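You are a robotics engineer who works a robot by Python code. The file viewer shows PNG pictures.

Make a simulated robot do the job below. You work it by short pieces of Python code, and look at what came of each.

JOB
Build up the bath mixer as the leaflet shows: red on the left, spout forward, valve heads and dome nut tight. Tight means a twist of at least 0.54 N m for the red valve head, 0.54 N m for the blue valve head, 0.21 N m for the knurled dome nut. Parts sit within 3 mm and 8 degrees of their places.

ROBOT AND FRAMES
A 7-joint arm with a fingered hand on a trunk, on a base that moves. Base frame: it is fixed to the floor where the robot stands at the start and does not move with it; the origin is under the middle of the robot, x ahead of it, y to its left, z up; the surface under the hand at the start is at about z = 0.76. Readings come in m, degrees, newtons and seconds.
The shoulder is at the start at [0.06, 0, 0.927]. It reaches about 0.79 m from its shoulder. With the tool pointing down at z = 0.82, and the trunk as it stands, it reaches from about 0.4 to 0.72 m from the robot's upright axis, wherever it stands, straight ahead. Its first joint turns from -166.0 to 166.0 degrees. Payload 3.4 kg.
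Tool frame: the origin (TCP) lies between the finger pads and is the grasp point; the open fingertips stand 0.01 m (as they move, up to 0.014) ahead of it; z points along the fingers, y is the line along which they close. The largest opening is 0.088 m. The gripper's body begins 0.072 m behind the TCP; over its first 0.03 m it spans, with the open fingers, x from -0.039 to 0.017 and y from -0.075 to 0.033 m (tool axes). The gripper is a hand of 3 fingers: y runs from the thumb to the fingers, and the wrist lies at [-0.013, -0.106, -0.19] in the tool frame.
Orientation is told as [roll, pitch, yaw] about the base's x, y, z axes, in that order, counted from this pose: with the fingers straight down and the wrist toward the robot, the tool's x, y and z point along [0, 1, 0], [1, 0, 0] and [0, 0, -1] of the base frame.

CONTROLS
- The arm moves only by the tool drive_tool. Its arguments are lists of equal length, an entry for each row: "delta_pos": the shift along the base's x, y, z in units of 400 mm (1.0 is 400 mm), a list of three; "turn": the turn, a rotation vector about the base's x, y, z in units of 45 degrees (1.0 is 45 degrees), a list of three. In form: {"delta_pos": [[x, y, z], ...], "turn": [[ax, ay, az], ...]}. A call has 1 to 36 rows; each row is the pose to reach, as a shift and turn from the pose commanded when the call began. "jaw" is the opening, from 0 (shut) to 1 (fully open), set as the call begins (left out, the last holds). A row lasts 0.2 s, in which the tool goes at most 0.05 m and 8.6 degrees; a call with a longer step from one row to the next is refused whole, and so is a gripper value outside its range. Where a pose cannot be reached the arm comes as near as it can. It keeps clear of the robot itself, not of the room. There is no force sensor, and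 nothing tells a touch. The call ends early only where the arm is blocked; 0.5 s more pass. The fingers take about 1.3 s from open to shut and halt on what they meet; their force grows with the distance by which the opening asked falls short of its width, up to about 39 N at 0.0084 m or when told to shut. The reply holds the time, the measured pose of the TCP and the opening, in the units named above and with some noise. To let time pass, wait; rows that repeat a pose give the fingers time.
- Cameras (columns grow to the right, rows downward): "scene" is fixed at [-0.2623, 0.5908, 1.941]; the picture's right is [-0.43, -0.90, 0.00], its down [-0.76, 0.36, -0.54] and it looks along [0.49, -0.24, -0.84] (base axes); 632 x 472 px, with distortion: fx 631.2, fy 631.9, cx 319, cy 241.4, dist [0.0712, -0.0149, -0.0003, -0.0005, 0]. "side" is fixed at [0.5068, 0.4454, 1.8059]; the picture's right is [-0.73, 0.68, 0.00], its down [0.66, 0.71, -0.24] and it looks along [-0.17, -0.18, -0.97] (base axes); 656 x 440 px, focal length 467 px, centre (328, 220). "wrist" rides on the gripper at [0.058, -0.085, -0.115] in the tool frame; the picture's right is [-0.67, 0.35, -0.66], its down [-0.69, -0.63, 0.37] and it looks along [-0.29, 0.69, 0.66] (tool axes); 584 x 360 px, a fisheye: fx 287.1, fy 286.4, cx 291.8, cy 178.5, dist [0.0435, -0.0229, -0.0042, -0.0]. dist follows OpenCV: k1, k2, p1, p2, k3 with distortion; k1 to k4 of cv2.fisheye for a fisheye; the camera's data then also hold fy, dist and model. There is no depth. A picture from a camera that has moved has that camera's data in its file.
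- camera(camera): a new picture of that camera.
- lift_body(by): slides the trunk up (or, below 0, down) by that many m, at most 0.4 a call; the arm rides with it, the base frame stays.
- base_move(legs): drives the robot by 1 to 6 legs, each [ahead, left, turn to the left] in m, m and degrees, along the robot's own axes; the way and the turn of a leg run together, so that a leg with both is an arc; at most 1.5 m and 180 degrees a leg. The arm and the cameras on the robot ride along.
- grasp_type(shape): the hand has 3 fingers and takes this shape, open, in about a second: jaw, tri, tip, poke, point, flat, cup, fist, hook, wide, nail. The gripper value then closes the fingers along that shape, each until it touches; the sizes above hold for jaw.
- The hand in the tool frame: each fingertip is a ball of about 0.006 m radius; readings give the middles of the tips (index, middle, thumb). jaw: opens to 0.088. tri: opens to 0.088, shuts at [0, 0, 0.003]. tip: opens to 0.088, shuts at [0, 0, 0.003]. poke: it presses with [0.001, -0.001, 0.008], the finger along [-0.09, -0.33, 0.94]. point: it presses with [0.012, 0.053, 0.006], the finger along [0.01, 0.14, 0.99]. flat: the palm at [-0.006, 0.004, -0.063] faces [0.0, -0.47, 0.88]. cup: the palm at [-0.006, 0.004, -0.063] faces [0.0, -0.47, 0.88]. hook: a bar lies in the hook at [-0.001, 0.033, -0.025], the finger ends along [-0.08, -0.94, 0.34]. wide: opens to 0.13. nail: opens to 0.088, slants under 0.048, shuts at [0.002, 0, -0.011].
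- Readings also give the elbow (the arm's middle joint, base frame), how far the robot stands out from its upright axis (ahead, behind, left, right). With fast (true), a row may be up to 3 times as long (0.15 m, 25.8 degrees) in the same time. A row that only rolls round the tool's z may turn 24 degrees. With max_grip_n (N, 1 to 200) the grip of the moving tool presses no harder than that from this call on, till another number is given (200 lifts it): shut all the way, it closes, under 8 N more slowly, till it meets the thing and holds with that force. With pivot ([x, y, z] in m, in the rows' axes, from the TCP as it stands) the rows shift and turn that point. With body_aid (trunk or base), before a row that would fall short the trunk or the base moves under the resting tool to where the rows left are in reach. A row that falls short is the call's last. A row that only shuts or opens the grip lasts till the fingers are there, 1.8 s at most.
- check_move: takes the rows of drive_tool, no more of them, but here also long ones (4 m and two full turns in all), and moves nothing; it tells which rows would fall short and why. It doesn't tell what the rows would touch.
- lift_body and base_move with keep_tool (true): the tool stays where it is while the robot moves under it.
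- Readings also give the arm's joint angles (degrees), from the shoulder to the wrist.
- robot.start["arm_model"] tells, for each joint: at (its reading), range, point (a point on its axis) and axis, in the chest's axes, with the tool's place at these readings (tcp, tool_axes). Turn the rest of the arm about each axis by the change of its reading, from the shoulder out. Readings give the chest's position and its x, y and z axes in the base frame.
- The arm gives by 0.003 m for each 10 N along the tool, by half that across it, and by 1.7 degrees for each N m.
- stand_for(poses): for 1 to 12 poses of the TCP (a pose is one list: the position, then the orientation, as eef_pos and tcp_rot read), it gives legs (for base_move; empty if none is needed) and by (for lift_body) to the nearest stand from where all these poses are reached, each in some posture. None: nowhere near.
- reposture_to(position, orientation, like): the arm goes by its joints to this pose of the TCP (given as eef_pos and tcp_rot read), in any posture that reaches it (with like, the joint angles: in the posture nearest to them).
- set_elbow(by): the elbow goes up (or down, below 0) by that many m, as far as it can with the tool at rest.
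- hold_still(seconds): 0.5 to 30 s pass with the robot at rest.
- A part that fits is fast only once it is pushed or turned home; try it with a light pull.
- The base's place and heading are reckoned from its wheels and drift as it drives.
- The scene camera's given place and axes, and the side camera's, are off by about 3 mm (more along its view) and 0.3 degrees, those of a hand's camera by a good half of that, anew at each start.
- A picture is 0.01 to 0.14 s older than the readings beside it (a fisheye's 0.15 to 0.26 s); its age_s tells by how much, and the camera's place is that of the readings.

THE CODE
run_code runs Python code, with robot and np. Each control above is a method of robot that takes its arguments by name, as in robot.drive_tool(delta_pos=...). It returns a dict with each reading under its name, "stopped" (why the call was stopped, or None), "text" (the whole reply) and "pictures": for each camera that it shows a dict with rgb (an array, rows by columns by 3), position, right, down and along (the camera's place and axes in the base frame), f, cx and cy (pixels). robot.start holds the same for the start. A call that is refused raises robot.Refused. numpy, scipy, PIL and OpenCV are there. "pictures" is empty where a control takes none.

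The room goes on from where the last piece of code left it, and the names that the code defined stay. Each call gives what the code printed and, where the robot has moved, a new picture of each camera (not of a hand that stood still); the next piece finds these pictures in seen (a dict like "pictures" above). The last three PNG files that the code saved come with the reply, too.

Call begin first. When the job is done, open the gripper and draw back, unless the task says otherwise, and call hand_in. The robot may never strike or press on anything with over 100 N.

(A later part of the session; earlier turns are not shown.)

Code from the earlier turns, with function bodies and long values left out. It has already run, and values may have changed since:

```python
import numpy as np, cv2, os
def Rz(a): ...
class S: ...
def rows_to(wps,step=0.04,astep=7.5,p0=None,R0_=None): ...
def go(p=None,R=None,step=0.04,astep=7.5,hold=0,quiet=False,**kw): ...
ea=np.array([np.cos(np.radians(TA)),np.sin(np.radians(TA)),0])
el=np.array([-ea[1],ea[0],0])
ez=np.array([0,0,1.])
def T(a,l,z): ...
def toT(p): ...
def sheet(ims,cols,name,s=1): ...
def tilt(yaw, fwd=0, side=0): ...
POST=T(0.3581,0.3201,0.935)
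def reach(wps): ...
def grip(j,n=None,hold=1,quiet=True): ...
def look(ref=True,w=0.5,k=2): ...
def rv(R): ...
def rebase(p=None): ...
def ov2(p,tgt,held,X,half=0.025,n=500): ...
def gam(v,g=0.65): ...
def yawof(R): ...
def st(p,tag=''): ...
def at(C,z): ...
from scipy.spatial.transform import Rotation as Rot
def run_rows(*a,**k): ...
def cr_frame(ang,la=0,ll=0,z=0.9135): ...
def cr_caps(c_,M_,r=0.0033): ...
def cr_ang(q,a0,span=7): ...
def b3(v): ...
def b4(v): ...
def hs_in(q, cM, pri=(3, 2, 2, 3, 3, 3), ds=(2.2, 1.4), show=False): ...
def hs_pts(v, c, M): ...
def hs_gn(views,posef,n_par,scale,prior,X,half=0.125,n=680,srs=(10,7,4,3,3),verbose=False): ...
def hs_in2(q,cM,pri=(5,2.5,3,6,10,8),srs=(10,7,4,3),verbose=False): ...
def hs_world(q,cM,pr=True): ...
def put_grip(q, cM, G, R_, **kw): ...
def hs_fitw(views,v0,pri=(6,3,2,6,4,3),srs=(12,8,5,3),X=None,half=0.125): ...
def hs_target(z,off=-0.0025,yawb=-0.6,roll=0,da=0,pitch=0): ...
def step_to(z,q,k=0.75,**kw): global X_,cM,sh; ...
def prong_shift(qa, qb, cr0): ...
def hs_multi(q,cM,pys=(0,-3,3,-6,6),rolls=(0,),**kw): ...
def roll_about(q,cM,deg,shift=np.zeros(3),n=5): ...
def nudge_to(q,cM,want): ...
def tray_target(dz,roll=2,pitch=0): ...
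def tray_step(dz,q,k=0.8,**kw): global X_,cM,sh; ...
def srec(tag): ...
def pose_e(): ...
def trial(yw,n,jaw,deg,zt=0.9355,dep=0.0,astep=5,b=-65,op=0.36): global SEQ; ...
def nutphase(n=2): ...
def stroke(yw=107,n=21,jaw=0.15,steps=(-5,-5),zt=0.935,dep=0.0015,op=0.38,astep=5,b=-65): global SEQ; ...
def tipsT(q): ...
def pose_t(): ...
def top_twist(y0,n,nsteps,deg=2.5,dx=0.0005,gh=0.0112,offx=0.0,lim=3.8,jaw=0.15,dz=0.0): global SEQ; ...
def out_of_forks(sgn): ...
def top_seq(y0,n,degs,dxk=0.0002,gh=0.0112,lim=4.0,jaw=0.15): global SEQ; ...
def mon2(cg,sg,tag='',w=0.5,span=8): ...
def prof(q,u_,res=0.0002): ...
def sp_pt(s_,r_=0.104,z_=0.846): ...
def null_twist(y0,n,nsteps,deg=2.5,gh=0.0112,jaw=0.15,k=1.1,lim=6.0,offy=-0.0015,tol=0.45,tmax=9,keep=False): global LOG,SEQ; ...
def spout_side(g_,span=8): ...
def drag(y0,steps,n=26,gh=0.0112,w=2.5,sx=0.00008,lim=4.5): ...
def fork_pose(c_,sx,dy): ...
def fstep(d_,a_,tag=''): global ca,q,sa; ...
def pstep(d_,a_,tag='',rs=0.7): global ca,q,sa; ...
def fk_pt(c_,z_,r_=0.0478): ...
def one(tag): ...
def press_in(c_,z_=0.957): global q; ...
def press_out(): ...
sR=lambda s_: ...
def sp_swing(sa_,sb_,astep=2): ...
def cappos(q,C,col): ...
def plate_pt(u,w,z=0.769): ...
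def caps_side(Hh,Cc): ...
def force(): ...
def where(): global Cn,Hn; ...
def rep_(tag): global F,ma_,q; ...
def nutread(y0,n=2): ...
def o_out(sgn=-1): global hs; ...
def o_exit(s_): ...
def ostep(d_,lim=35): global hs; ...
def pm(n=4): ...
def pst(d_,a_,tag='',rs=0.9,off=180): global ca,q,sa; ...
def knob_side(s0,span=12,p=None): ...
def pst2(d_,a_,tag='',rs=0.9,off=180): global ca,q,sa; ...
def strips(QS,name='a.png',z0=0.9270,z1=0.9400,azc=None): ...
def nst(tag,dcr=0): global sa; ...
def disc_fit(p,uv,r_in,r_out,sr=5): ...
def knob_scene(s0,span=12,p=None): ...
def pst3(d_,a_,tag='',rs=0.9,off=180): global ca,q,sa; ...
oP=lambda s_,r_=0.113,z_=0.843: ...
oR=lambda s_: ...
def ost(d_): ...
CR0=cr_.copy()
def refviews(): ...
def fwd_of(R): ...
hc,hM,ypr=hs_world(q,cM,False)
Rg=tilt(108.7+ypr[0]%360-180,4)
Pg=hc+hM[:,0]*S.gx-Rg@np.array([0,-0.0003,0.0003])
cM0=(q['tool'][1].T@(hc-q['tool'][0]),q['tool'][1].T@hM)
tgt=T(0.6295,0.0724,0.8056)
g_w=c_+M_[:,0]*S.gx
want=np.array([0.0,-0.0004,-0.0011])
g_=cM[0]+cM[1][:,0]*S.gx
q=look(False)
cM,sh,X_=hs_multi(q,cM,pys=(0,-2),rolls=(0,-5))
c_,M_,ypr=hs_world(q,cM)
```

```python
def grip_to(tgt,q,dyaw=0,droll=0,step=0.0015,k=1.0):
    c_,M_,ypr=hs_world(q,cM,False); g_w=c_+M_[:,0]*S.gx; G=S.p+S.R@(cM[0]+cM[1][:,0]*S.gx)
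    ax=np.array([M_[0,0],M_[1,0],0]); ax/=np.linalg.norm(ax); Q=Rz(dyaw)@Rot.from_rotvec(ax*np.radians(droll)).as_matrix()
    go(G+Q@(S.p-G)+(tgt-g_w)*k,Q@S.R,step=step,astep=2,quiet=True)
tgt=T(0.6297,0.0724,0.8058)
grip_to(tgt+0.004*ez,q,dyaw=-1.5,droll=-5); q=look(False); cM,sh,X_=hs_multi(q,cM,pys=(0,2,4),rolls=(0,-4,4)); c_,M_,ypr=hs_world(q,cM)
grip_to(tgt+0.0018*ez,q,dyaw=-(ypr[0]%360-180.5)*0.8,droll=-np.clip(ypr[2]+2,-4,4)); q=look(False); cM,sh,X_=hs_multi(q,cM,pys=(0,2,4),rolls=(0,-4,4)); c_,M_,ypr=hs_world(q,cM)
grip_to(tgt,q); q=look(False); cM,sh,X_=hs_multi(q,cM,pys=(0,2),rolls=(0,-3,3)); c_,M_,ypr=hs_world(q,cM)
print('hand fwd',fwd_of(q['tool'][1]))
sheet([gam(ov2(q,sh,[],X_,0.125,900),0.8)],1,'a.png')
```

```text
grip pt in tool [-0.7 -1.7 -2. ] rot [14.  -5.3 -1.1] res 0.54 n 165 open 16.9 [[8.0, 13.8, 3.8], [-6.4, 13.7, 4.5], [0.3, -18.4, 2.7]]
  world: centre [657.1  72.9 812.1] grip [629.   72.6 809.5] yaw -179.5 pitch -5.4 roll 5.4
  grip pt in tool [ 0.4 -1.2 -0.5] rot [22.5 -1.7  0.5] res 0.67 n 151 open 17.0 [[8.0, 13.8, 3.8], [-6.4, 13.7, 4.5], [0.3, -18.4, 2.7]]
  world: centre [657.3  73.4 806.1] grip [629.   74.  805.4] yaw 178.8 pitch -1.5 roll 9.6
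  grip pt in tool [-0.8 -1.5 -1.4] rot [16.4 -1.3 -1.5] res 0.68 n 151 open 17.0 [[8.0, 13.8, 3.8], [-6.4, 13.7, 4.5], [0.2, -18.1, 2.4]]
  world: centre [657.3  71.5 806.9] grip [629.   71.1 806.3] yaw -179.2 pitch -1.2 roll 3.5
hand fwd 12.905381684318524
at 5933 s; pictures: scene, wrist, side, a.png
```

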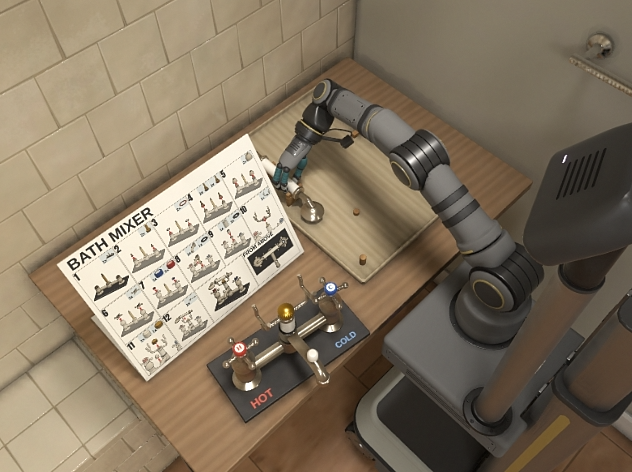

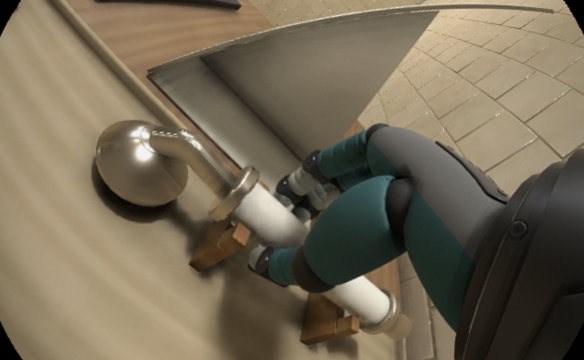

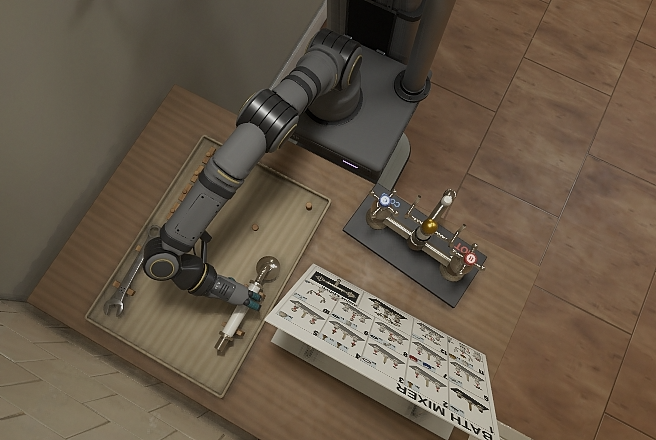

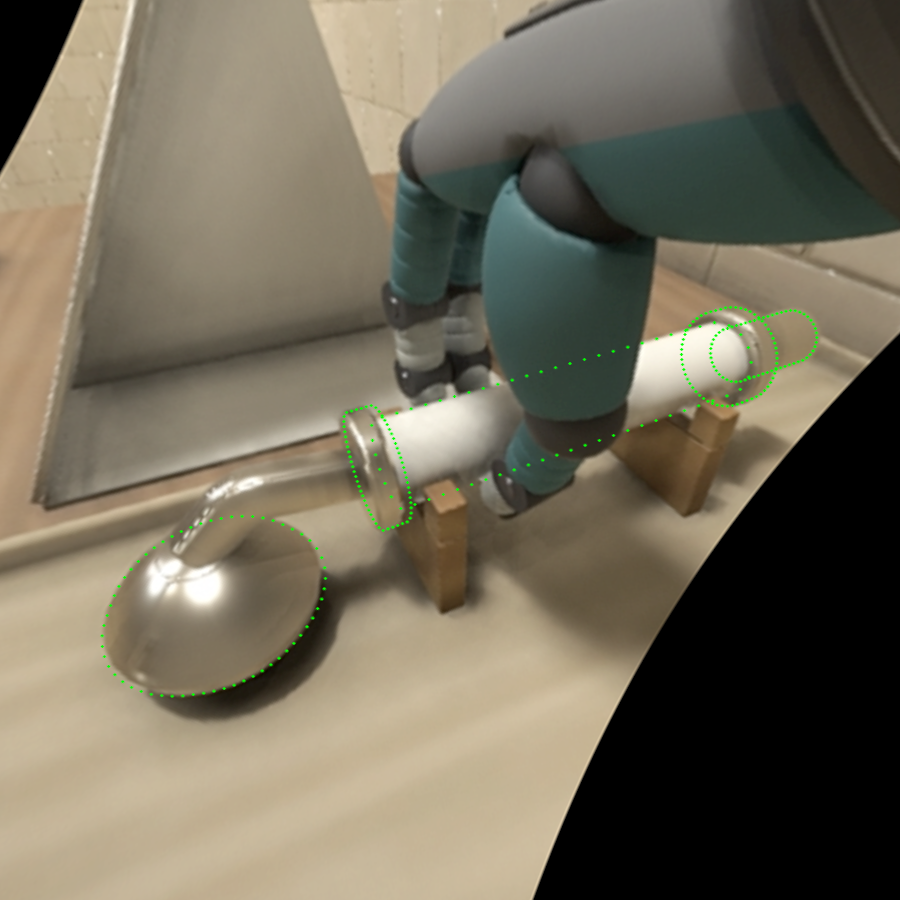

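```python
for j_ in (0.226,0.262,0.298,0.42):
    grip(j_,n=18,hold=2); q=look(False); print('jaw',j_,end=''); cM,sh,X_=hs_multi(q,cM,pys=(0,1.5),rolls=(0,-4,4)); hs_world(q,cM)
rebase(q); hc,hM,ypr=hs_world(q,cM,False); S.gx=0.029
Rg=tilt(108.7+ypr[0]%360-180,float(np.clip(4.5-ypr[2],-12,8))); Pg=hc+hM[:,0]*S.gx-Rg@np.array([0,-0.0003,0.0003])
go(Pg,Rg,step=0.002,astep=3,quiet=True); q=look(False); st(q)
cM0=(q['tool'][1].T@(hc-q['tool'][0]),q['tool'][1].T@hM); cM,sh,X_=hs_in2(q,cM0,srs=(8,5,3)); hs_world(q,cM)
want=np.array([0.0,-0.0003,-0.0006])
for _ in range(6):
    g_=cM[0]+cM[1][:,0]*S.gx
    if np.abs(g_-want).max()<0.00038: break
    q,cM,sh,X_=nudge_to(q,cM,want)
g_=cM[0]+cM[1][:,0]*S.gx; print(g_*1000); hs_world(q,cM); print('hand fwd',fwd_of(q['tool'][1]))
```

```text
jaw 0.226  grip pt in tool [ 0.1 -1.1 -0.9] rot [19.3  0.2 -1.1] res 0.73 n 159 open 17.8 [[8.6, 14.0, 4.5], [-7.5, 15.0, 4.6], [0.4, -18.1, 2.4]]
  world: centre [655.9  71.6 805.2] grip [627.6  71.3 805.4] yaw -179.4 pitch 0.3 roll 6.5
jaw 0.262  grip pt in tool [-0.   0.8  0. ] rot [25.1 -0.2 -1.1] res 0.77 n 166 open 21.5 [[8.2, 18.0, 4.4], [-7.2, 18.3, 2.9], [0.1, -18.7, 2.6]]
  world: centre [656.   73.6 804.9] grip [627.7  73.3 804.9] yaw -179.4 pitch 0.0 roll 12.2
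jaw 0.298  grip pt in tool [-0.1  0.9  0.1] rot [25.5 -0.2 -1.1] res 0.77 n 169 open 25.8 [[8.1, 18.7, 2.9], [-6.9, 18.7, 3.0], [-0.4, -19.6, 2.1]]
  world: centre [656.   73.7 804.8] grip [627.7  73.4 804.8] yaw -179.4 pitch 0.0 roll 12.6
jaw 0.42  grip pt in tool [-0.1  0.9 -0.1] rot [26.4 -0.1 -1.1] res 0.76 n 166 open 35.6 [[6.9, 23.4, 3.6], [-6.8, 23.8, 2.9], [-0.7, -25.7, 3.0]]
  world: centre [656.   73.7 804.9] grip [627.7  73.4 805. ] yaw -179.4 pitch 0.1 roll 13.5
 yaw 109.3 e [-0.01  1.48  1.18] rot [-0.1  -0.14 -0.05] bottom z 796.0 open 0.0356 lm None
  grip pt in tool [ 0.7 -0.7  1.3] rot [3.3 0.1 0.3] res 0.71 n 179 open 35.6 [[6.9, 23.4, 3.6], [-6.8, 23.8, 2.9], [-0.7, -25.7, 3.0]]
  world: centre [655.8  74.4 805.2] grip [626.8  74.2 805.2] yaw -179.8 pitch -0.0 roll 12.4
  grip pt in tool [-0.6 -0.3 -0.5] rot [3.3 0.1 0.4] res 0.65 n 175 open 35.6 [[6.9, 23.4, 3.6], [-6.8, 23.8, 2.9], [-0.7, -25.7, 3.0]]
  grip pt in tool [ 0.2 -0.4 -1.2] rot [3.  0.  0.3] res 0.61 n 179 open 35.6 [[6.9, 23.4, 3.6], [-6.8, 23.8, 2.9], [-0.7, -25.7, 3.0]]
  grip pt in tool [-0.5  0.  -0.5] rot [3.3 0.1 0.4] res 0.70 n 177 open 35.6 [[6.9, 23.4, 3.6], [-6.8, 23.8, 2.9], [-0.7, -25.7, 3.0]]
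  grip pt in tool [ 0.3 -0.3 -0.4] rot [ 3.3 -0.   0.4] res 0.73 n 179 open 35.6 [[6.9, 23.4, 3.6], [-6.8, 23.8, 2.9], [-0.7, -25.7, 3.0]]
[ 0.347  -0.2665 -0.383 ]
  world: centre [656.   73.7 805. ] grip [627.   73.6 804.9] yaw -179.9 pitch -0.2 roll 12.4
hand fwd -9.121757462258785
at 5946 s; pictures: scene, wrist, side
```

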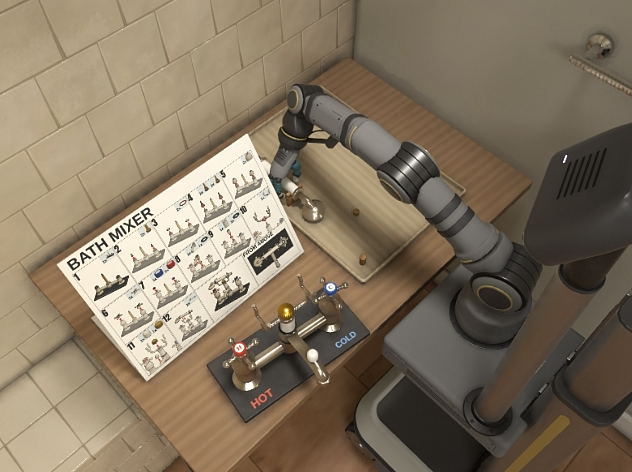

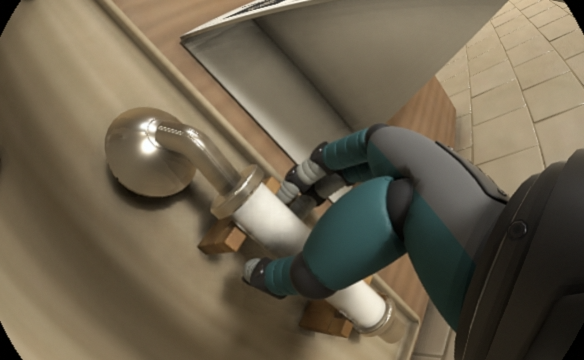

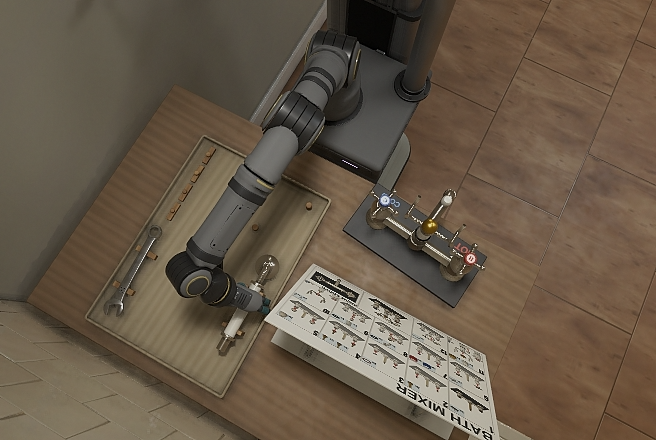

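```python
grip(0.19,n=18,hold=4); q=look(False); st(q); cM,sh,X_=hs_multi(q,cM,pys=(0,),rolls=(0,4,-4)); hs_world(q,cM)
go(S.p+0.007*ez,S.R,step=0.002,quiet=True)
q=look(False); cM,sh,X_=hs_multi(q,cM,pys=(0,-2.5,2.5)); c_,M_,ypr=hs_world(q,cM)
run_rows(roll_about(q,cM,-ypr[2]+1,n=4),True)
for k in range(3):
    q=look(False,w=[0.5,2,2][k]); print(S.last['time_s'],end=''); cM,sh,X_=hs_multi(q,cM,pys=(0,-2.5,2.5))
hs_world(q,cM); st(q); print('hand fwd',fwd_of(q['tool'][1]))
```

```text
yaw 109.3 e [0.38 0.26 0.62] rot [-0.02 -0.01 -0.07] bottom z 793.9 open 0.0193 lm None
  grip pt in tool [ 0.3  0.  -1.3] rot [4.6 0.1 0.3] res 0.61 n 182 open 19.3 [[6.8, 13.4, 2.9], [-7.2, 15.0, 3.0], [-0.7, -15.1, 2.6]]
  world: centre [656.4  73.8 805.7] grip [627.4  73.7 805.7] yaw -179.8 pitch -0.0 roll 13.7
  grip pt in tool [-0.2  0.5 -2.1] rot [6.6 2.9 0.6] res 0.57 n 181 open 18.4 [[6.8, 13.4, 2.9], [-7.8, 13.9, 2.7], [-0.7, -15.1, 2.6]]
  world: centre [656.7  74.9 812.5] grip [627.8  75.2 813.9] yaw 179.4 pitch 2.7 roll 15.7
5952.3  grip pt in tool [-0.1  0.6 -1.9] rot [6.9 3.8 0.6] res 0.66 n 176 open 16.0 [[7.1, 14.0, 3.5], [-6.6, 14.9, 2.4], [-0.2, -15.5, 2.5]]
5954.3  grip pt in tool [-0.1 -0.4 -1.3] rot [6.5 4.8 0.2] res 0.61 n 177 open 17.3 [[8.1, 13.9, 3.5], [-8.1, 14.7, 3.2], [-0.1, -17.2, 3.0]]
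5956.3  grip pt in tool [-0.2  0.4 -1.8] rot [8.4 5.8 0.8] res 0.60 n 168 open 17.8 [[7.7, 12.8, 2.9], [-6.4, 14.2, 2.0], [0.3, -16.0, 1.8]]
  world: centre [657.6  75.  809.4] grip [628.8  75.2 812.2] yaw 179.7 pitch 5.5 roll 3.2
 yaw 109.3 e [ 0.92  1.53 -0.22] rot [-0.44 -0.17 -0.18] bottom z 799.9 open 0.0178 lm None
hand fwd 5.233042575989992
at 5956 s; pictures: scene, wrist, side
```

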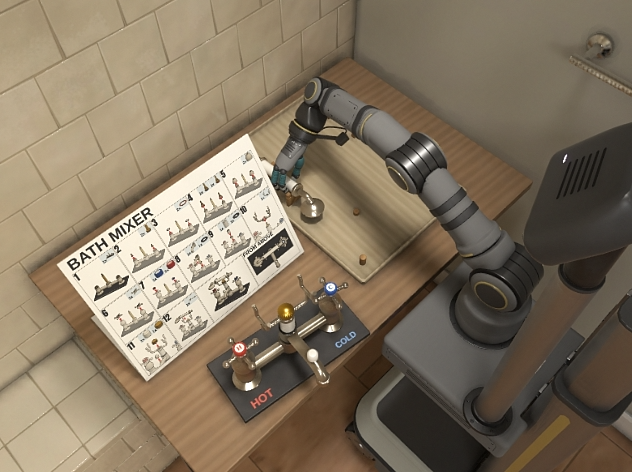

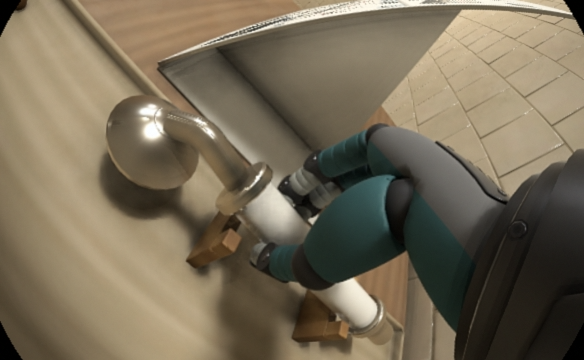

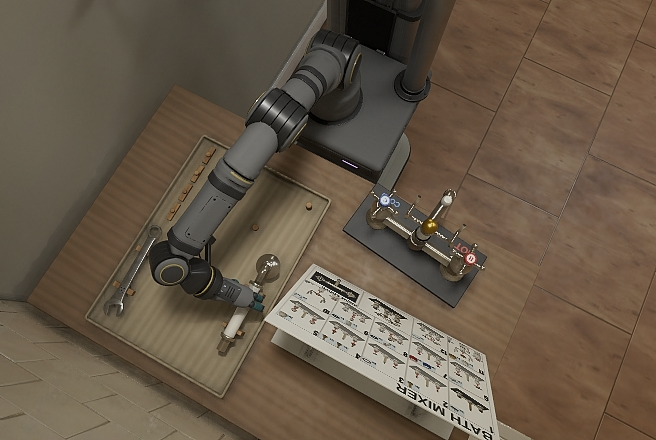

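```python
def setdown(q):
    global cM,sh,X_
    tgt=T(0.6290,0.0725,0.8056)
    c_,M_,ypr=hs_world(q,cM,False)
    grip_to(tgt+0.003*ez,q,dyaw=-(ypr[0]%360-180.4)*0.8); q=look(False); cM,sh,X_=hs_multi(q,cM,pys=(0,-2,2,-4),rolls=(0,)); c_,M_,ypr=hs_world(q,cM)
    grip_to(tgt,q); q=look(False); cM,sh,X_=hs_multi(q,cM,pys=(0,-2,2),rolls=(0,-3,3)); c_,M_,ypr=hs_world(q,cM)
    for j_ in (0.226,0.262,0.298,0.42):
        grip(j_,n=18,hold=2); q=look(False); print('jaw',j_,end=''); cM,sh,X_=hs_multi(q,cM,pys=(0,-1.5),rolls=(0,-4,4))
    hs_world(q,cM); return q
def regrip(q,gx,rel,want):
    global cM,sh,X_
    rebase(q); hc,hM,ypr=hs_world(q,cM,False); S.gx=gx
    Rg=tilt(108.7+ypr[0]%360-180,float(np.clip(rel-ypr[2],-14,12))); Pg=hc+hM[:,0]*S.gx-Rg@np.array([0,0,0.0003])
    go(Pg,Rg,step=0.002,astep=3,quiet=True); q=look(False)
    cM0=(q['tool'][1].T@(hc-q['tool'][0]),q['tool'][1].T@hM); cM,sh,X_=hs_in2(q,cM0,srs=(8,5,3))
    for _ in range(7):
        g_=cM[0]+cM[1][:,0]*S.gx
        if np.abs(g_-want).max()<0.00036: break
        q,cM,sh,X_=nudge_to(q,cM,want)
    g_=cM[0]+cM[1][:,0]*S.gx; print(g_*1000); hs_world(q,cM); print('hand fwd',fwd_of(q['tool'][1]))
    assert np.abs(g_-want).max()<0.0008
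    grip(0.19,n=18,hold=4); q=look(False); cM,sh,X_=hs_multi(q,cM,pys=(0,),rolls=(0,4,-4))
    go(S.p+0.008*ez,S.R,step=0.002,quiet=True)
    q=look(False); cM,sh,X_=hs_multi(q,cM,pys=(0,-2.5,2.5)); c_,M_,ypr=hs_world(q,cM)
    run_rows(roll_about(q,cM,-ypr[2]+1,n=4),True)
    for k in range(3):
        q=look(False,w=[0.5,2,2][k]); print(S.last['time_s'],end=''); cM,sh,X_=hs_multi(q,cM,pys=(0,-2.5,2.5))
    hs_world(q,cM); print('hand fwd',fwd_of(q['tool'][1])); return q
q=setdown(q)
q=regrip(q,0.0285,-0.5,np.array([0,-0.0001,-0.0002]))
```

```text
grip pt in tool [-0.2  0.  -2.6] rot [ 7.   4.3 -0.7] res 0.58 n 172 open 16.2 [[8.2, 12.0, 3.2], [-6.7, 14.5, 2.6], [-0.5, -16.3, 2.7]]
  world: centre [657.2  72.  809. ] grip [628.2  71.  810.8] yaw -178.2 pitch 3.6 roll 1.5
  grip pt in tool [ 0.1 -0.5 -2.8] rot [ 9.3  0.8 -0.5] res 0.78 n 173 open 16.7 [[7.2, 13.9, 3.3], [-6.7, 14.5, 2.6], [-0.5, -16.3, 2.7]]
  world: centre [657.5  73.5 805.2] grip [628.5  72.8 805.2] yaw -178.6 pitch 0.0 roll 3.7
jaw 0.226  grip pt in tool [ 0.3 -0.5 -2.4] rot [ 9.4  0.7 -0.4] res 0.63 n 170 open 19.4 [[7.0, 14.6, 4.4], [-6.7, 14.5, 2.6], [-0.9, -17.9, 3.2]]
jaw 0.262  grip pt in tool [ 0.2 -0.4 -2.4] rot [10.1  0.7 -0.3] res 0.70 n 166 open 21.7 [[6.3, 16.7, 4.4], [-6.7, 16.7, 3.2], [-0.4, -18.8, 3.1]]
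jaw 0.298  grip pt in tool [ 0.2 -0.5 -2.6] rot [10.7  0.8 -0.4] res 0.65 n 163 open 24.4 [[7.4, 19.2, 3.9], [-7.9, 18.4, 2.9], [0.3, -20.8, 3.6]]
jaw 0.42  grip pt in tool [ 0.2 -0.3 -2.4] rot [10.2  0.6 -0.3] res 0.81 n 166 open 33.6 [[6.9, 24.3, 4.2], [-6.3, 23.9, 3.5], [0.2, -24.5, 3.2]]
  world: centre [657.5  73.4 805.2] grip [628.5  72.8 805.1] yaw -178.8 pitch -0.1 roll 4.6
  grip pt in tool [ 0.4  0.3 -0.2] rot [-1.2 -0.5  0.3] res 0.64 n 180 open 33.6 [[6.9, 24.3, 4.2], [-6.3, 23.9, 3.5], [0.2, -24.5, 3.2]]
  grip pt in tool [-0.2 -0.9  0.5] rot [-1.7 -0.6  0.3] res 0.63 n 185 open 33.6 [[6.9, 24.3, 4.2], [-6.3, 23.9, 3.5], [0.2, -24.5, 3.2]]
  grip pt in tool [-0.1 -0.1 -0.2] rot [-1.5 -0.5  0.3] res 0.72 n 182 open 33.6 [[6.9, 24.3, 4.2], [-6.3, 23.9, 3.5], [0.2, -24.5, 3.2]]
[-0.0806 -0.1227 -0.2359]
  world: centre [658.2  73.8 805.9] grip [629.7  73.2 805.9] yaw -178.9 pitch -0.1 roll 3.6
hand fwd -5.148462440456867
  grip pt in tool [ 0.2  1.3 -2.1] rot [-3.7 -0.2  1.3] res 0.59 n 188 open 17.7 [[7.1, 13.8, 3.2], [-6.7, 15.2, 3.5], [0.6, -14.2, 2.3]]
  grip pt in tool [-0.4  0.4 -0.7] rot [-5.   3.4  0.1] res 0.44 n 177 open 17.9 [[7.8, 14.6, 3.4], [-6.3, 14.9, 3.2], [0.2, -14.6, 1.6]]
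  world: centre [659.3  73.7 812.4] grip [630.9  73.1 814.2] yaw -178.9 pitch 3.7 roll 0.2
5975.9  grip pt in tool [-0.1  0.6 -1.6] rot [-6.7  1.1 -0.5] res 0.48 n 183 open 17.4 [[7.2, 13.7, 2.8], [-6.3, 14.9, 3.2], [0.2, -14.6, 1.6]]
5977.9  grip pt in tool [-0.3  0.8 -1.2] rot [-6.1  3.  -0.1] res 0.37 n 179 open 16.8 [[6.9, 14.5, 4.3], [-6.3, 14.9, 3.2], [0.9, -14.6, 2.6]]
5979.9  grip pt in tool [-0.4  0.5 -1.1] rot [-6.9  3.2  0.1] res 0.39 n 177 open 17.2 [[8.5, 13.8, 2.6], [-6.3, 14.9, 3.2], [-0.3, -16.0, 3.1]]
  world: centre [658.7  74.1 810.9] grip [630.2  73.5 812.8] yaw -178.8 pitch 3.7 roll -1.1
hand fwd -5.855729521133781
at 5980 s; pictures: scene, wrist, side
```

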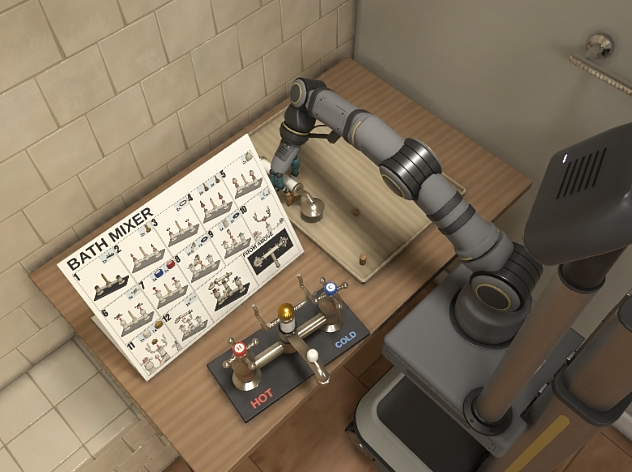

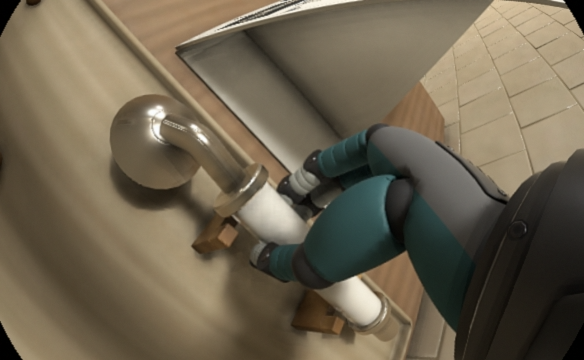

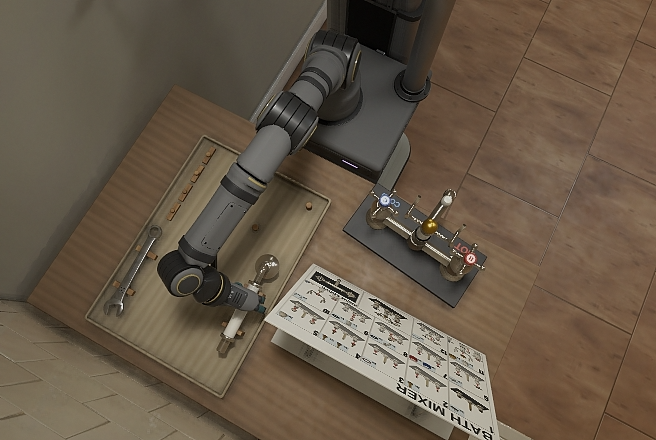

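```python
go(S.p+0.014*ez,S.R,step=0.004,quiet=True)
for k in range(2):
    q=look(False,w=[0.5,2][k]); print(S.last['time_s'],end=''); cM,sh,X_=hs_multi(q,cM,pys=(0,-2.5,2.5))
c_,M_,ypr=hs_world(q,cM); g_=cM[0]+cM[1][:,0]*S.gx
if abs(ypr[1])<6.5 and g_[2]<0.0005:
    go(S.p+0.025*ez,S.R,step=0.008,quiet=True)
    path=[(T(0.57,0.03,0.92),tilt(100,-6)),(T(0.50,0.03,1.02),tilt(60,-6)),(T(0.44,0.12,1.04),tilt(28,-6))]
    assert reach(path)[0]
    run_rows(rows_to(path,0.02,4.5),True)
    S.ref=True
    q=look(); print(S.last['time_s'],q['nlm'],S.last['joint angles'],S.last['stopped']); cM,sh,X_=hs_multi(q,cM,pys=(0,-2.5,2.5,5),rolls=(0,4)); hs_world(q,cM); st(q)
sheet([gam(ov2(q,sh,[],X_,0.125,900),0.8)],1,'a.png')
```

```text
5981.9  grip pt in tool [-0.7  0.9 -1.4] rot [-6.7  6.6 -1. ] res 0.50 n 166 open 19.6 [[8.1, 14.0, 2.8], [-7.5, 16.5, 2.9], [0.1, -16.5, 1.9]]
5983.9  grip pt in tool [-0.2  1.1 -2. ] rot [-6.   1.6 -0.7] res 0.47 n 174 open 16.3 [[6.6, 14.0, 2.6], [-7.2, 15.3, 2.9], [-0.7, -14.7, 2.7]]
  world: centre [657.7  75.9 827.7] grip [629.2  74.8 828.7] yaw -177.9 pitch 2.1 roll -0.1
5990.9 78 [-28.4, -19.4, -5.7, 107.8, -9.4, 61.2, 15.6] None
  grip pt in tool [-0.7  1.3 -2. ] rot [-6.3  4.2 -0.1] res 0.40 n 167 open 16.7 [[7.1, 14.1, 3.6], [-8.3, 14.6, 2.6], [-0.6, -15.1, 1.8]]
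  world: centre [ 444.7   91.6 1039.5] grip [ 440.1  119.6 1041.8] yaw 99.3 pitch 4.7 roll -0.4
 yaw 28.0 e [-1.49 -0.39 -0.03] rot [0.5  0.09 0.09] bottom z 1029.5 open 0.0167 lm 78
at 5991 s; pictures: scene, wrist, side, a.png
```

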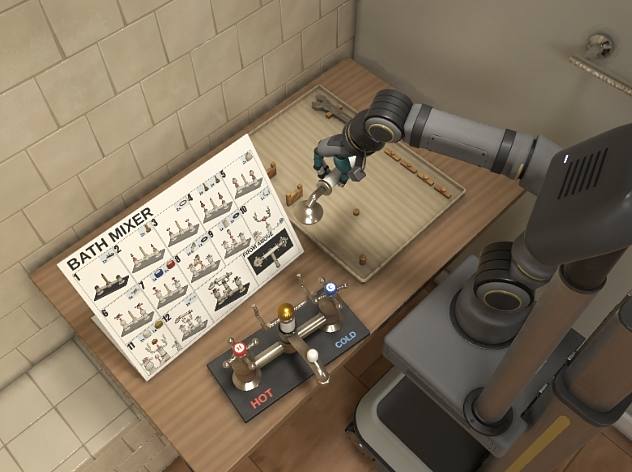

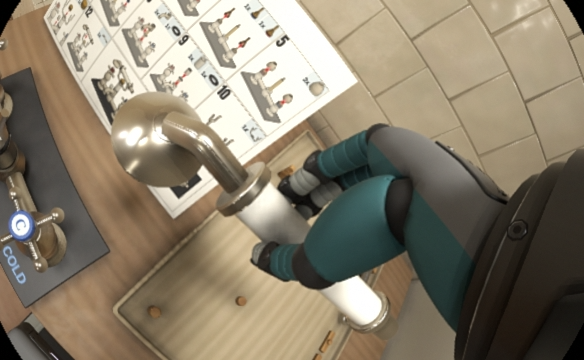

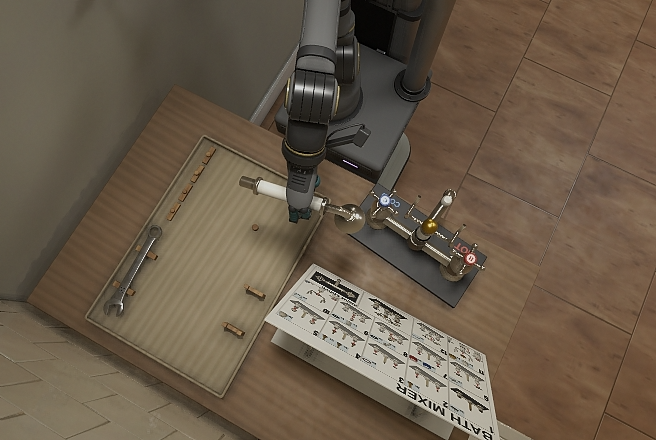

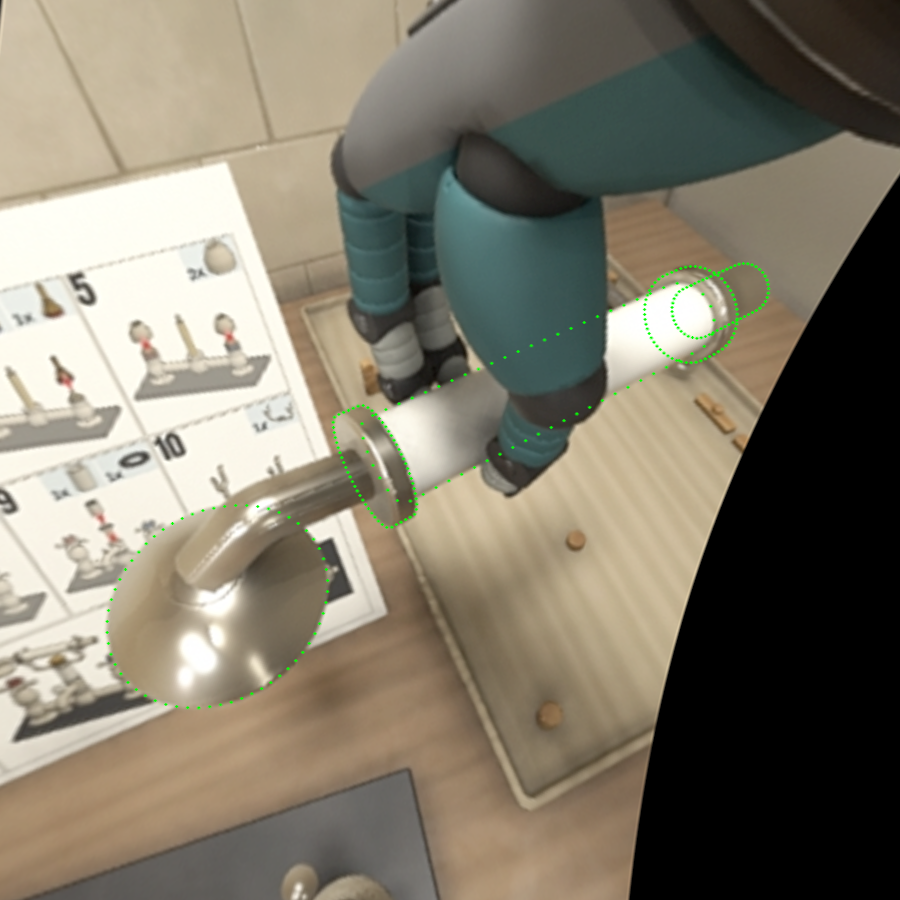

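```python
S.cr=CR0.copy(); ucr=np.cos(np.radians(90+CR0[0]))*ea+np.sin(np.radians(90+CR0[0]))*el; wcr=np.cross(ucr,ez)  # wcr: away from the robot
CRc=at(POST,0)+0.0007*ucr
def incr(q,pr=True):
    c_,M_,ypr=hs_world(q,cM,False); f_=lambda x:np.array([(c_+M_[:,0]*x-CRc)@ucr,(c_+M_[:,0]*x-CRc)@wcr,(c_+M_[:,0]*x)[2]])*1000
    if pr: print('   (along, away, z) centre',f_(0).round(1),'grip',f_(S.gx).round(1),'hot',f_(0.0478).round(1),'cold',f_(-0.0478).round(1),'yaw-cr %.1f pitch %.1f roll %.1f'%(ypr[0]-90-CR0[0],ypr[1],ypr[2]),'hand fwd %.1f'%fwd_of(q['tool'][1]))
    return c_,M_,ypr
def place_pose(q,z,off=-0.001,away=0.001,yawb=0.0,roll=-1.5,kr=1.0):
    c_,M_,ypr=hs_world(q,cM,False); tp,tR=q['tool']
    ax=np.array([M_[0,0],M_[1,0],0]); ax/=np.linalg.norm(ax)
    Q=Rz(kr*(90+CR0[0]+yawb-ypr[0]))@Rot.from_rotvec(ax*np.radians(kr*(roll-ypr[2]))).as_matrix()
    G=at(CRc,z)+(S.gx+off)*ucr+away*wcr; gt=cM[0]+cM[1][:,0]*S.gx
    Rn=Q@tR; pn=G-Rn@gt
    return S.p+(pn-tp),Q@S.R
def pstep2(q,z,step=0.006,pys=(0,-2.5,2.5),**kw):
    global cM,sh,X_
    go(*place_pose(q,z,**kw),step=step,astep=3,quiet=True); q=look(); e_=q['tool'][0]-S.p
    print('z',z,'t',S.last['time_s'],'e',(np.array([e_@ucr,e_@wcr,e_[2]])*1000).round(1),'rot',rv(q['tool'][1]@S.R.T).round(2),'lm',q['nlm'])
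    cM,sh,X_=hs_multi(q,cM,pys=pys); incr(q); return q
rebase(q)
w1_=place_pose(q,1.04); w2_=place_pose(q,0.968); print(reach([w1_,w2_])[0],toT(w1_[0]),yawof(w1_[1]))
assert reach([w1_,w2_])[0]
run_rows(rows_to([w1_],0.02,4.5),True); q=look(); rebase(q); cM,sh,X_=hs_multi(q,cM,pys=(0,-2.5,2.5,5)); incr(q)
q=pstep2(q,1.005,step=0.012); print(S.last['joint angles'])
sheet([gam(ov2(q,cr_caps(*cr_frame(*CR0))+sh[:3],[],at(POST,0.975)+0.015*el,0.10,1000),0.8)],1,'a.png')
```

```text
True [0.3501 0.362  1.0382] 12.295991683860986
  grip pt in tool [-1.3  0.8 -0.8] rot [-7.2  6.4 -1.2] res 0.56 n 171 open 16.4 [[7.1, 14.1, 3.6], [-7.8, 16.3, 3.7], [-0.1, -16.2, 2.6]]
   (along, away, z) centre [   0.4    1.6 1037.5] grip [  28.7    0.8 1041. ] hot [  47.8    0.3 1043.3] cold [ -47.     2.9 1031.6] yaw-cr 1.5 pitch 7.0 roll -2.6 hand fwd -4.6
z 1.005 t 5996.8 e [-1.   0.4 -1.6] rot [-0.49  0.22 -0.24] lm 107
  grip pt in tool [-1.5  0.8 -0.7] rot [-6.9  7.4 -1.1] res 0.56 n 163 open 16.4 [[7.1, 14.1, 3.6], [-7.8, 16.3, 3.7], [-0.1, -16.2, 2.6]]
   (along, away, z) centre [ -1.9   1.2 999.6] grip [  26.3    1.5 1003.4] hot [  45.4    1.7 1005.9] cold [-49.3   0.7 993.3] yaw-cr -0.6 pitch 7.6 roll -0.9 hand fwd -6.1
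[-41.3, 10.5, 30.1, 84.8, -35.9, 81.0, 82.9]
at 5997 s; pictures: scene, wrist, side, a.png
```

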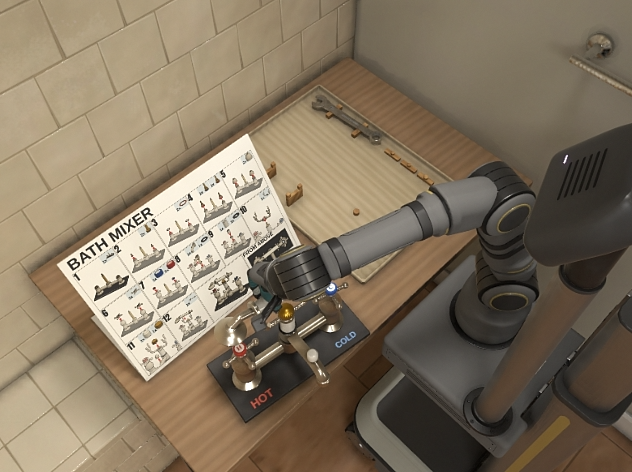

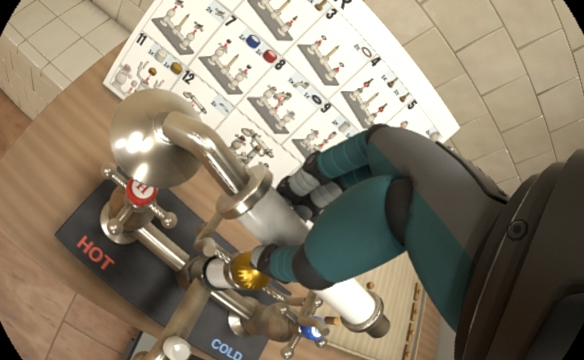

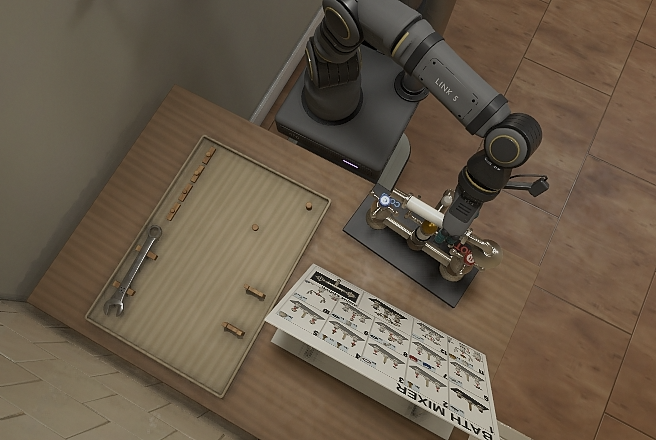

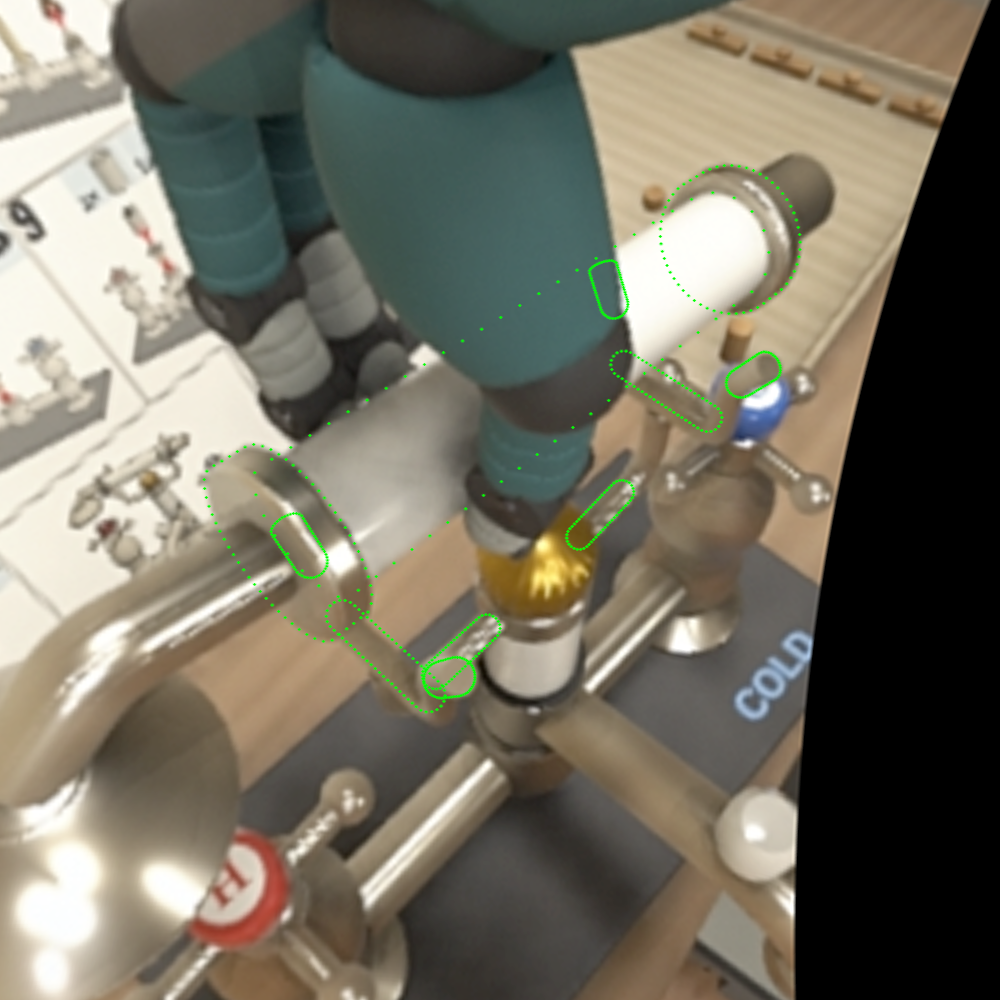

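```python
q=pstep2(q,0.988,off=-0.0015); q=pstep2(q,0.978,off=-0.0015,step=0.004); q=pstep2(q,0.9735,off=-0.0015,step=0.002,pys=(0,-2,-4))
print('cradle',cr_ang(q,CR0[0],3))
sheet([gam(ov2(q,cr_caps(*cr_frame(*CR0))+sh[:3],[],at(POST,0.97)+0.01*el,0.085,1000),0.8)],1,'a.png')
```

```text
z 0.988 t 5998.3 e [-1.2  1.6 -1.2] rot [-0.51 -0.02 -0.18] lm 104
  grip pt in tool [-1.4  0.8 -0.7] rot [-6.8  7.5 -1.1] res 0.53 n 163 open 16.4 [[7.1, 14.1, 3.6], [-7.8, 16.3, 3.7], [-0.1, -16.2, 2.6]]
   (along, away, z) centre [ -1.4   2.2 984.5] grip [ 26.8   2.1 988.3] hot [ 46.    2.1 990.9] cold [-48.8   2.3 978.2] yaw-cr 0.1 pitch 7.6 roll -1.6 hand fwd -5.2
z 0.978 t 5999.9 e [-1.6  0.9 -1.6] rot [-0.47 -0.11 -0.04] lm 106
  grip pt in tool [-1.6  0.5 -1. ] rot [-6.6  7.9 -1.2] res 0.57 n 164 open 16.4 [[7.1, 14.1, 3.6], [-7.8, 16.3, 3.7], [-0.1, -16.2, 2.6]]
   (along, away, z) centre [ -1.8   0.2 974. ] grip [ 26.4   0.  978. ] hot [ 45.6  -0.1 980.6] cold [-49.1   0.4 967.4] yaw-cr 0.3 pitch 8.0 roll -1.4 hand fwd -5.3
z 0.9735 t 6001.3 e [-1.6  1.  -1.6] rot [-0.35  0.34 -0.29] lm 109
  grip pt in tool [-1.4  0.4 -1.1] rot [-6.8  5.7 -1.3] res 0.54 n 169 open 16.4 [[7.1, 14.1, 3.6], [-7.8, 16.3, 3.7], [-0.1, -16.2, 2.6]]
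   (along, away, z) centre [ -1.1   0.9 970.7] grip [ 27.3   1.  973.7] hot [ 46.4   1.1 975.7] cold [-48.6   0.8 965.7] yaw-cr -0.1 pitch 6.0 roll -1.3 hand fwd -5.6
cradle (np.float64(-7.028387636883792), np.float64(0.44119390845298767))
at 6001 s; pictures: scene, wrist, side, a.png
```

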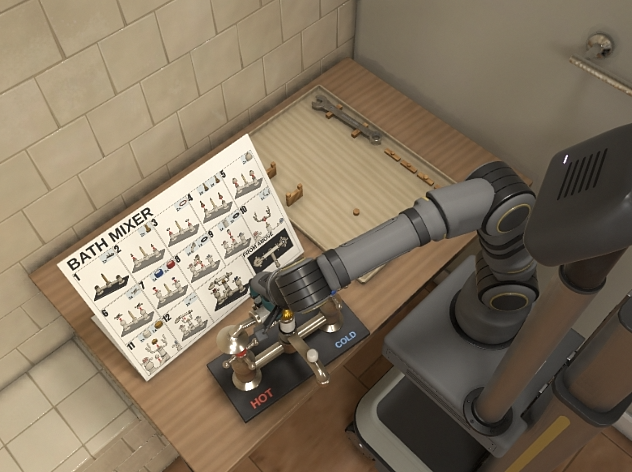

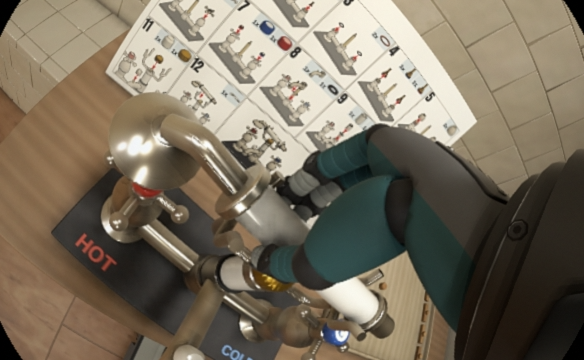

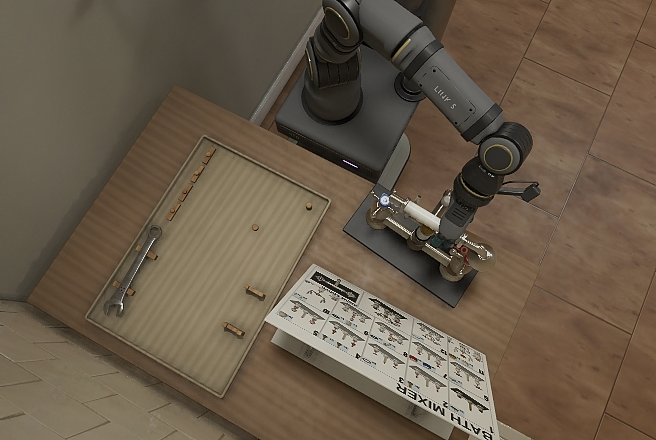

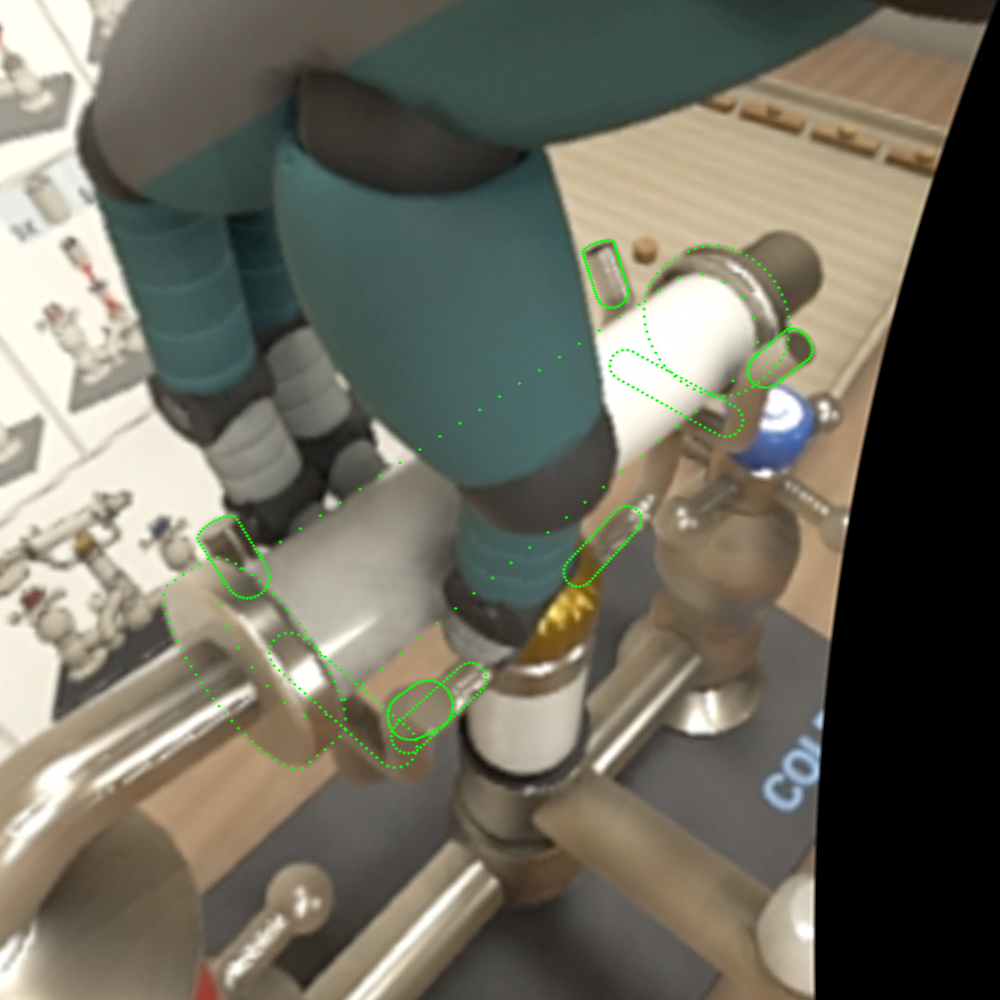

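```python
q=pstep2(q,0.9705,off=-0.0016,away=0.0009,step=0.0015,pys=(0,-2,-4)); q=pstep2(q,0.9678,off=-0.0014,away=0.0009,step=0.0015,pys=(0,-2,-4))
print('cradle',cr_ang(q,CR0[0],3))
sheet([gam(ov2(q,cr_caps(*cr_frame(*CR0))+sh[:3],[],at(POST,0.97)+0.01*el,0.085,1000),0.8)],1,'a.png')
```

```text
z 0.9705 t 6002.8 e [-0.8  0.9 -1.2] rot [-0.21 -0.18 -0.42] lm 111
  grip pt in tool [-1.1  0.4 -1.1] rot [-7.   3.5 -1.3] res 0.64 n 168 open 16.5 [[7.1, 14.1, 3.6], [-8.6, 15.7, 3.1], [-0.1, -16.2, 2.6]]
   (along, away, z) centre [ -0.6   0.8 968.9] grip [ 27.9   0.8 970.8] hot [ 47.1   0.8 972.1] cold [-48.2   0.9 965.7] yaw-cr 0.0 pitch 3.8 roll -2.2 hand fwd -4.9
z 0.9678 t 6004.5 e [-0.8  1.1 -1.7] rot [-0.26  0.23 -0.4 ] lm 113
  grip pt in tool [-1.  -0.1 -1.2] rot [-8.   0.9 -1.4] res 0.65 n 172 open 16.8 [[7.1, 14.1, 3.6], [-7.8, 15.5, 4.0], [-0.1, -16.2, 2.6]]
   (along, away, z) centre [ -1.2   0.7 966.8] grip [ 27.2   0.7 967.4] hot [ 46.5   0.6 967.9] cold [-49.    0.9 965.7] yaw-cr 0.2 pitch 1.3 roll -2.0 hand fwd -5.9
cradle (np.float64(-6.528387636883792), np.float64(0.4409783124923706))
at 6004 s; pictures: scene, wrist, side, a.png
```

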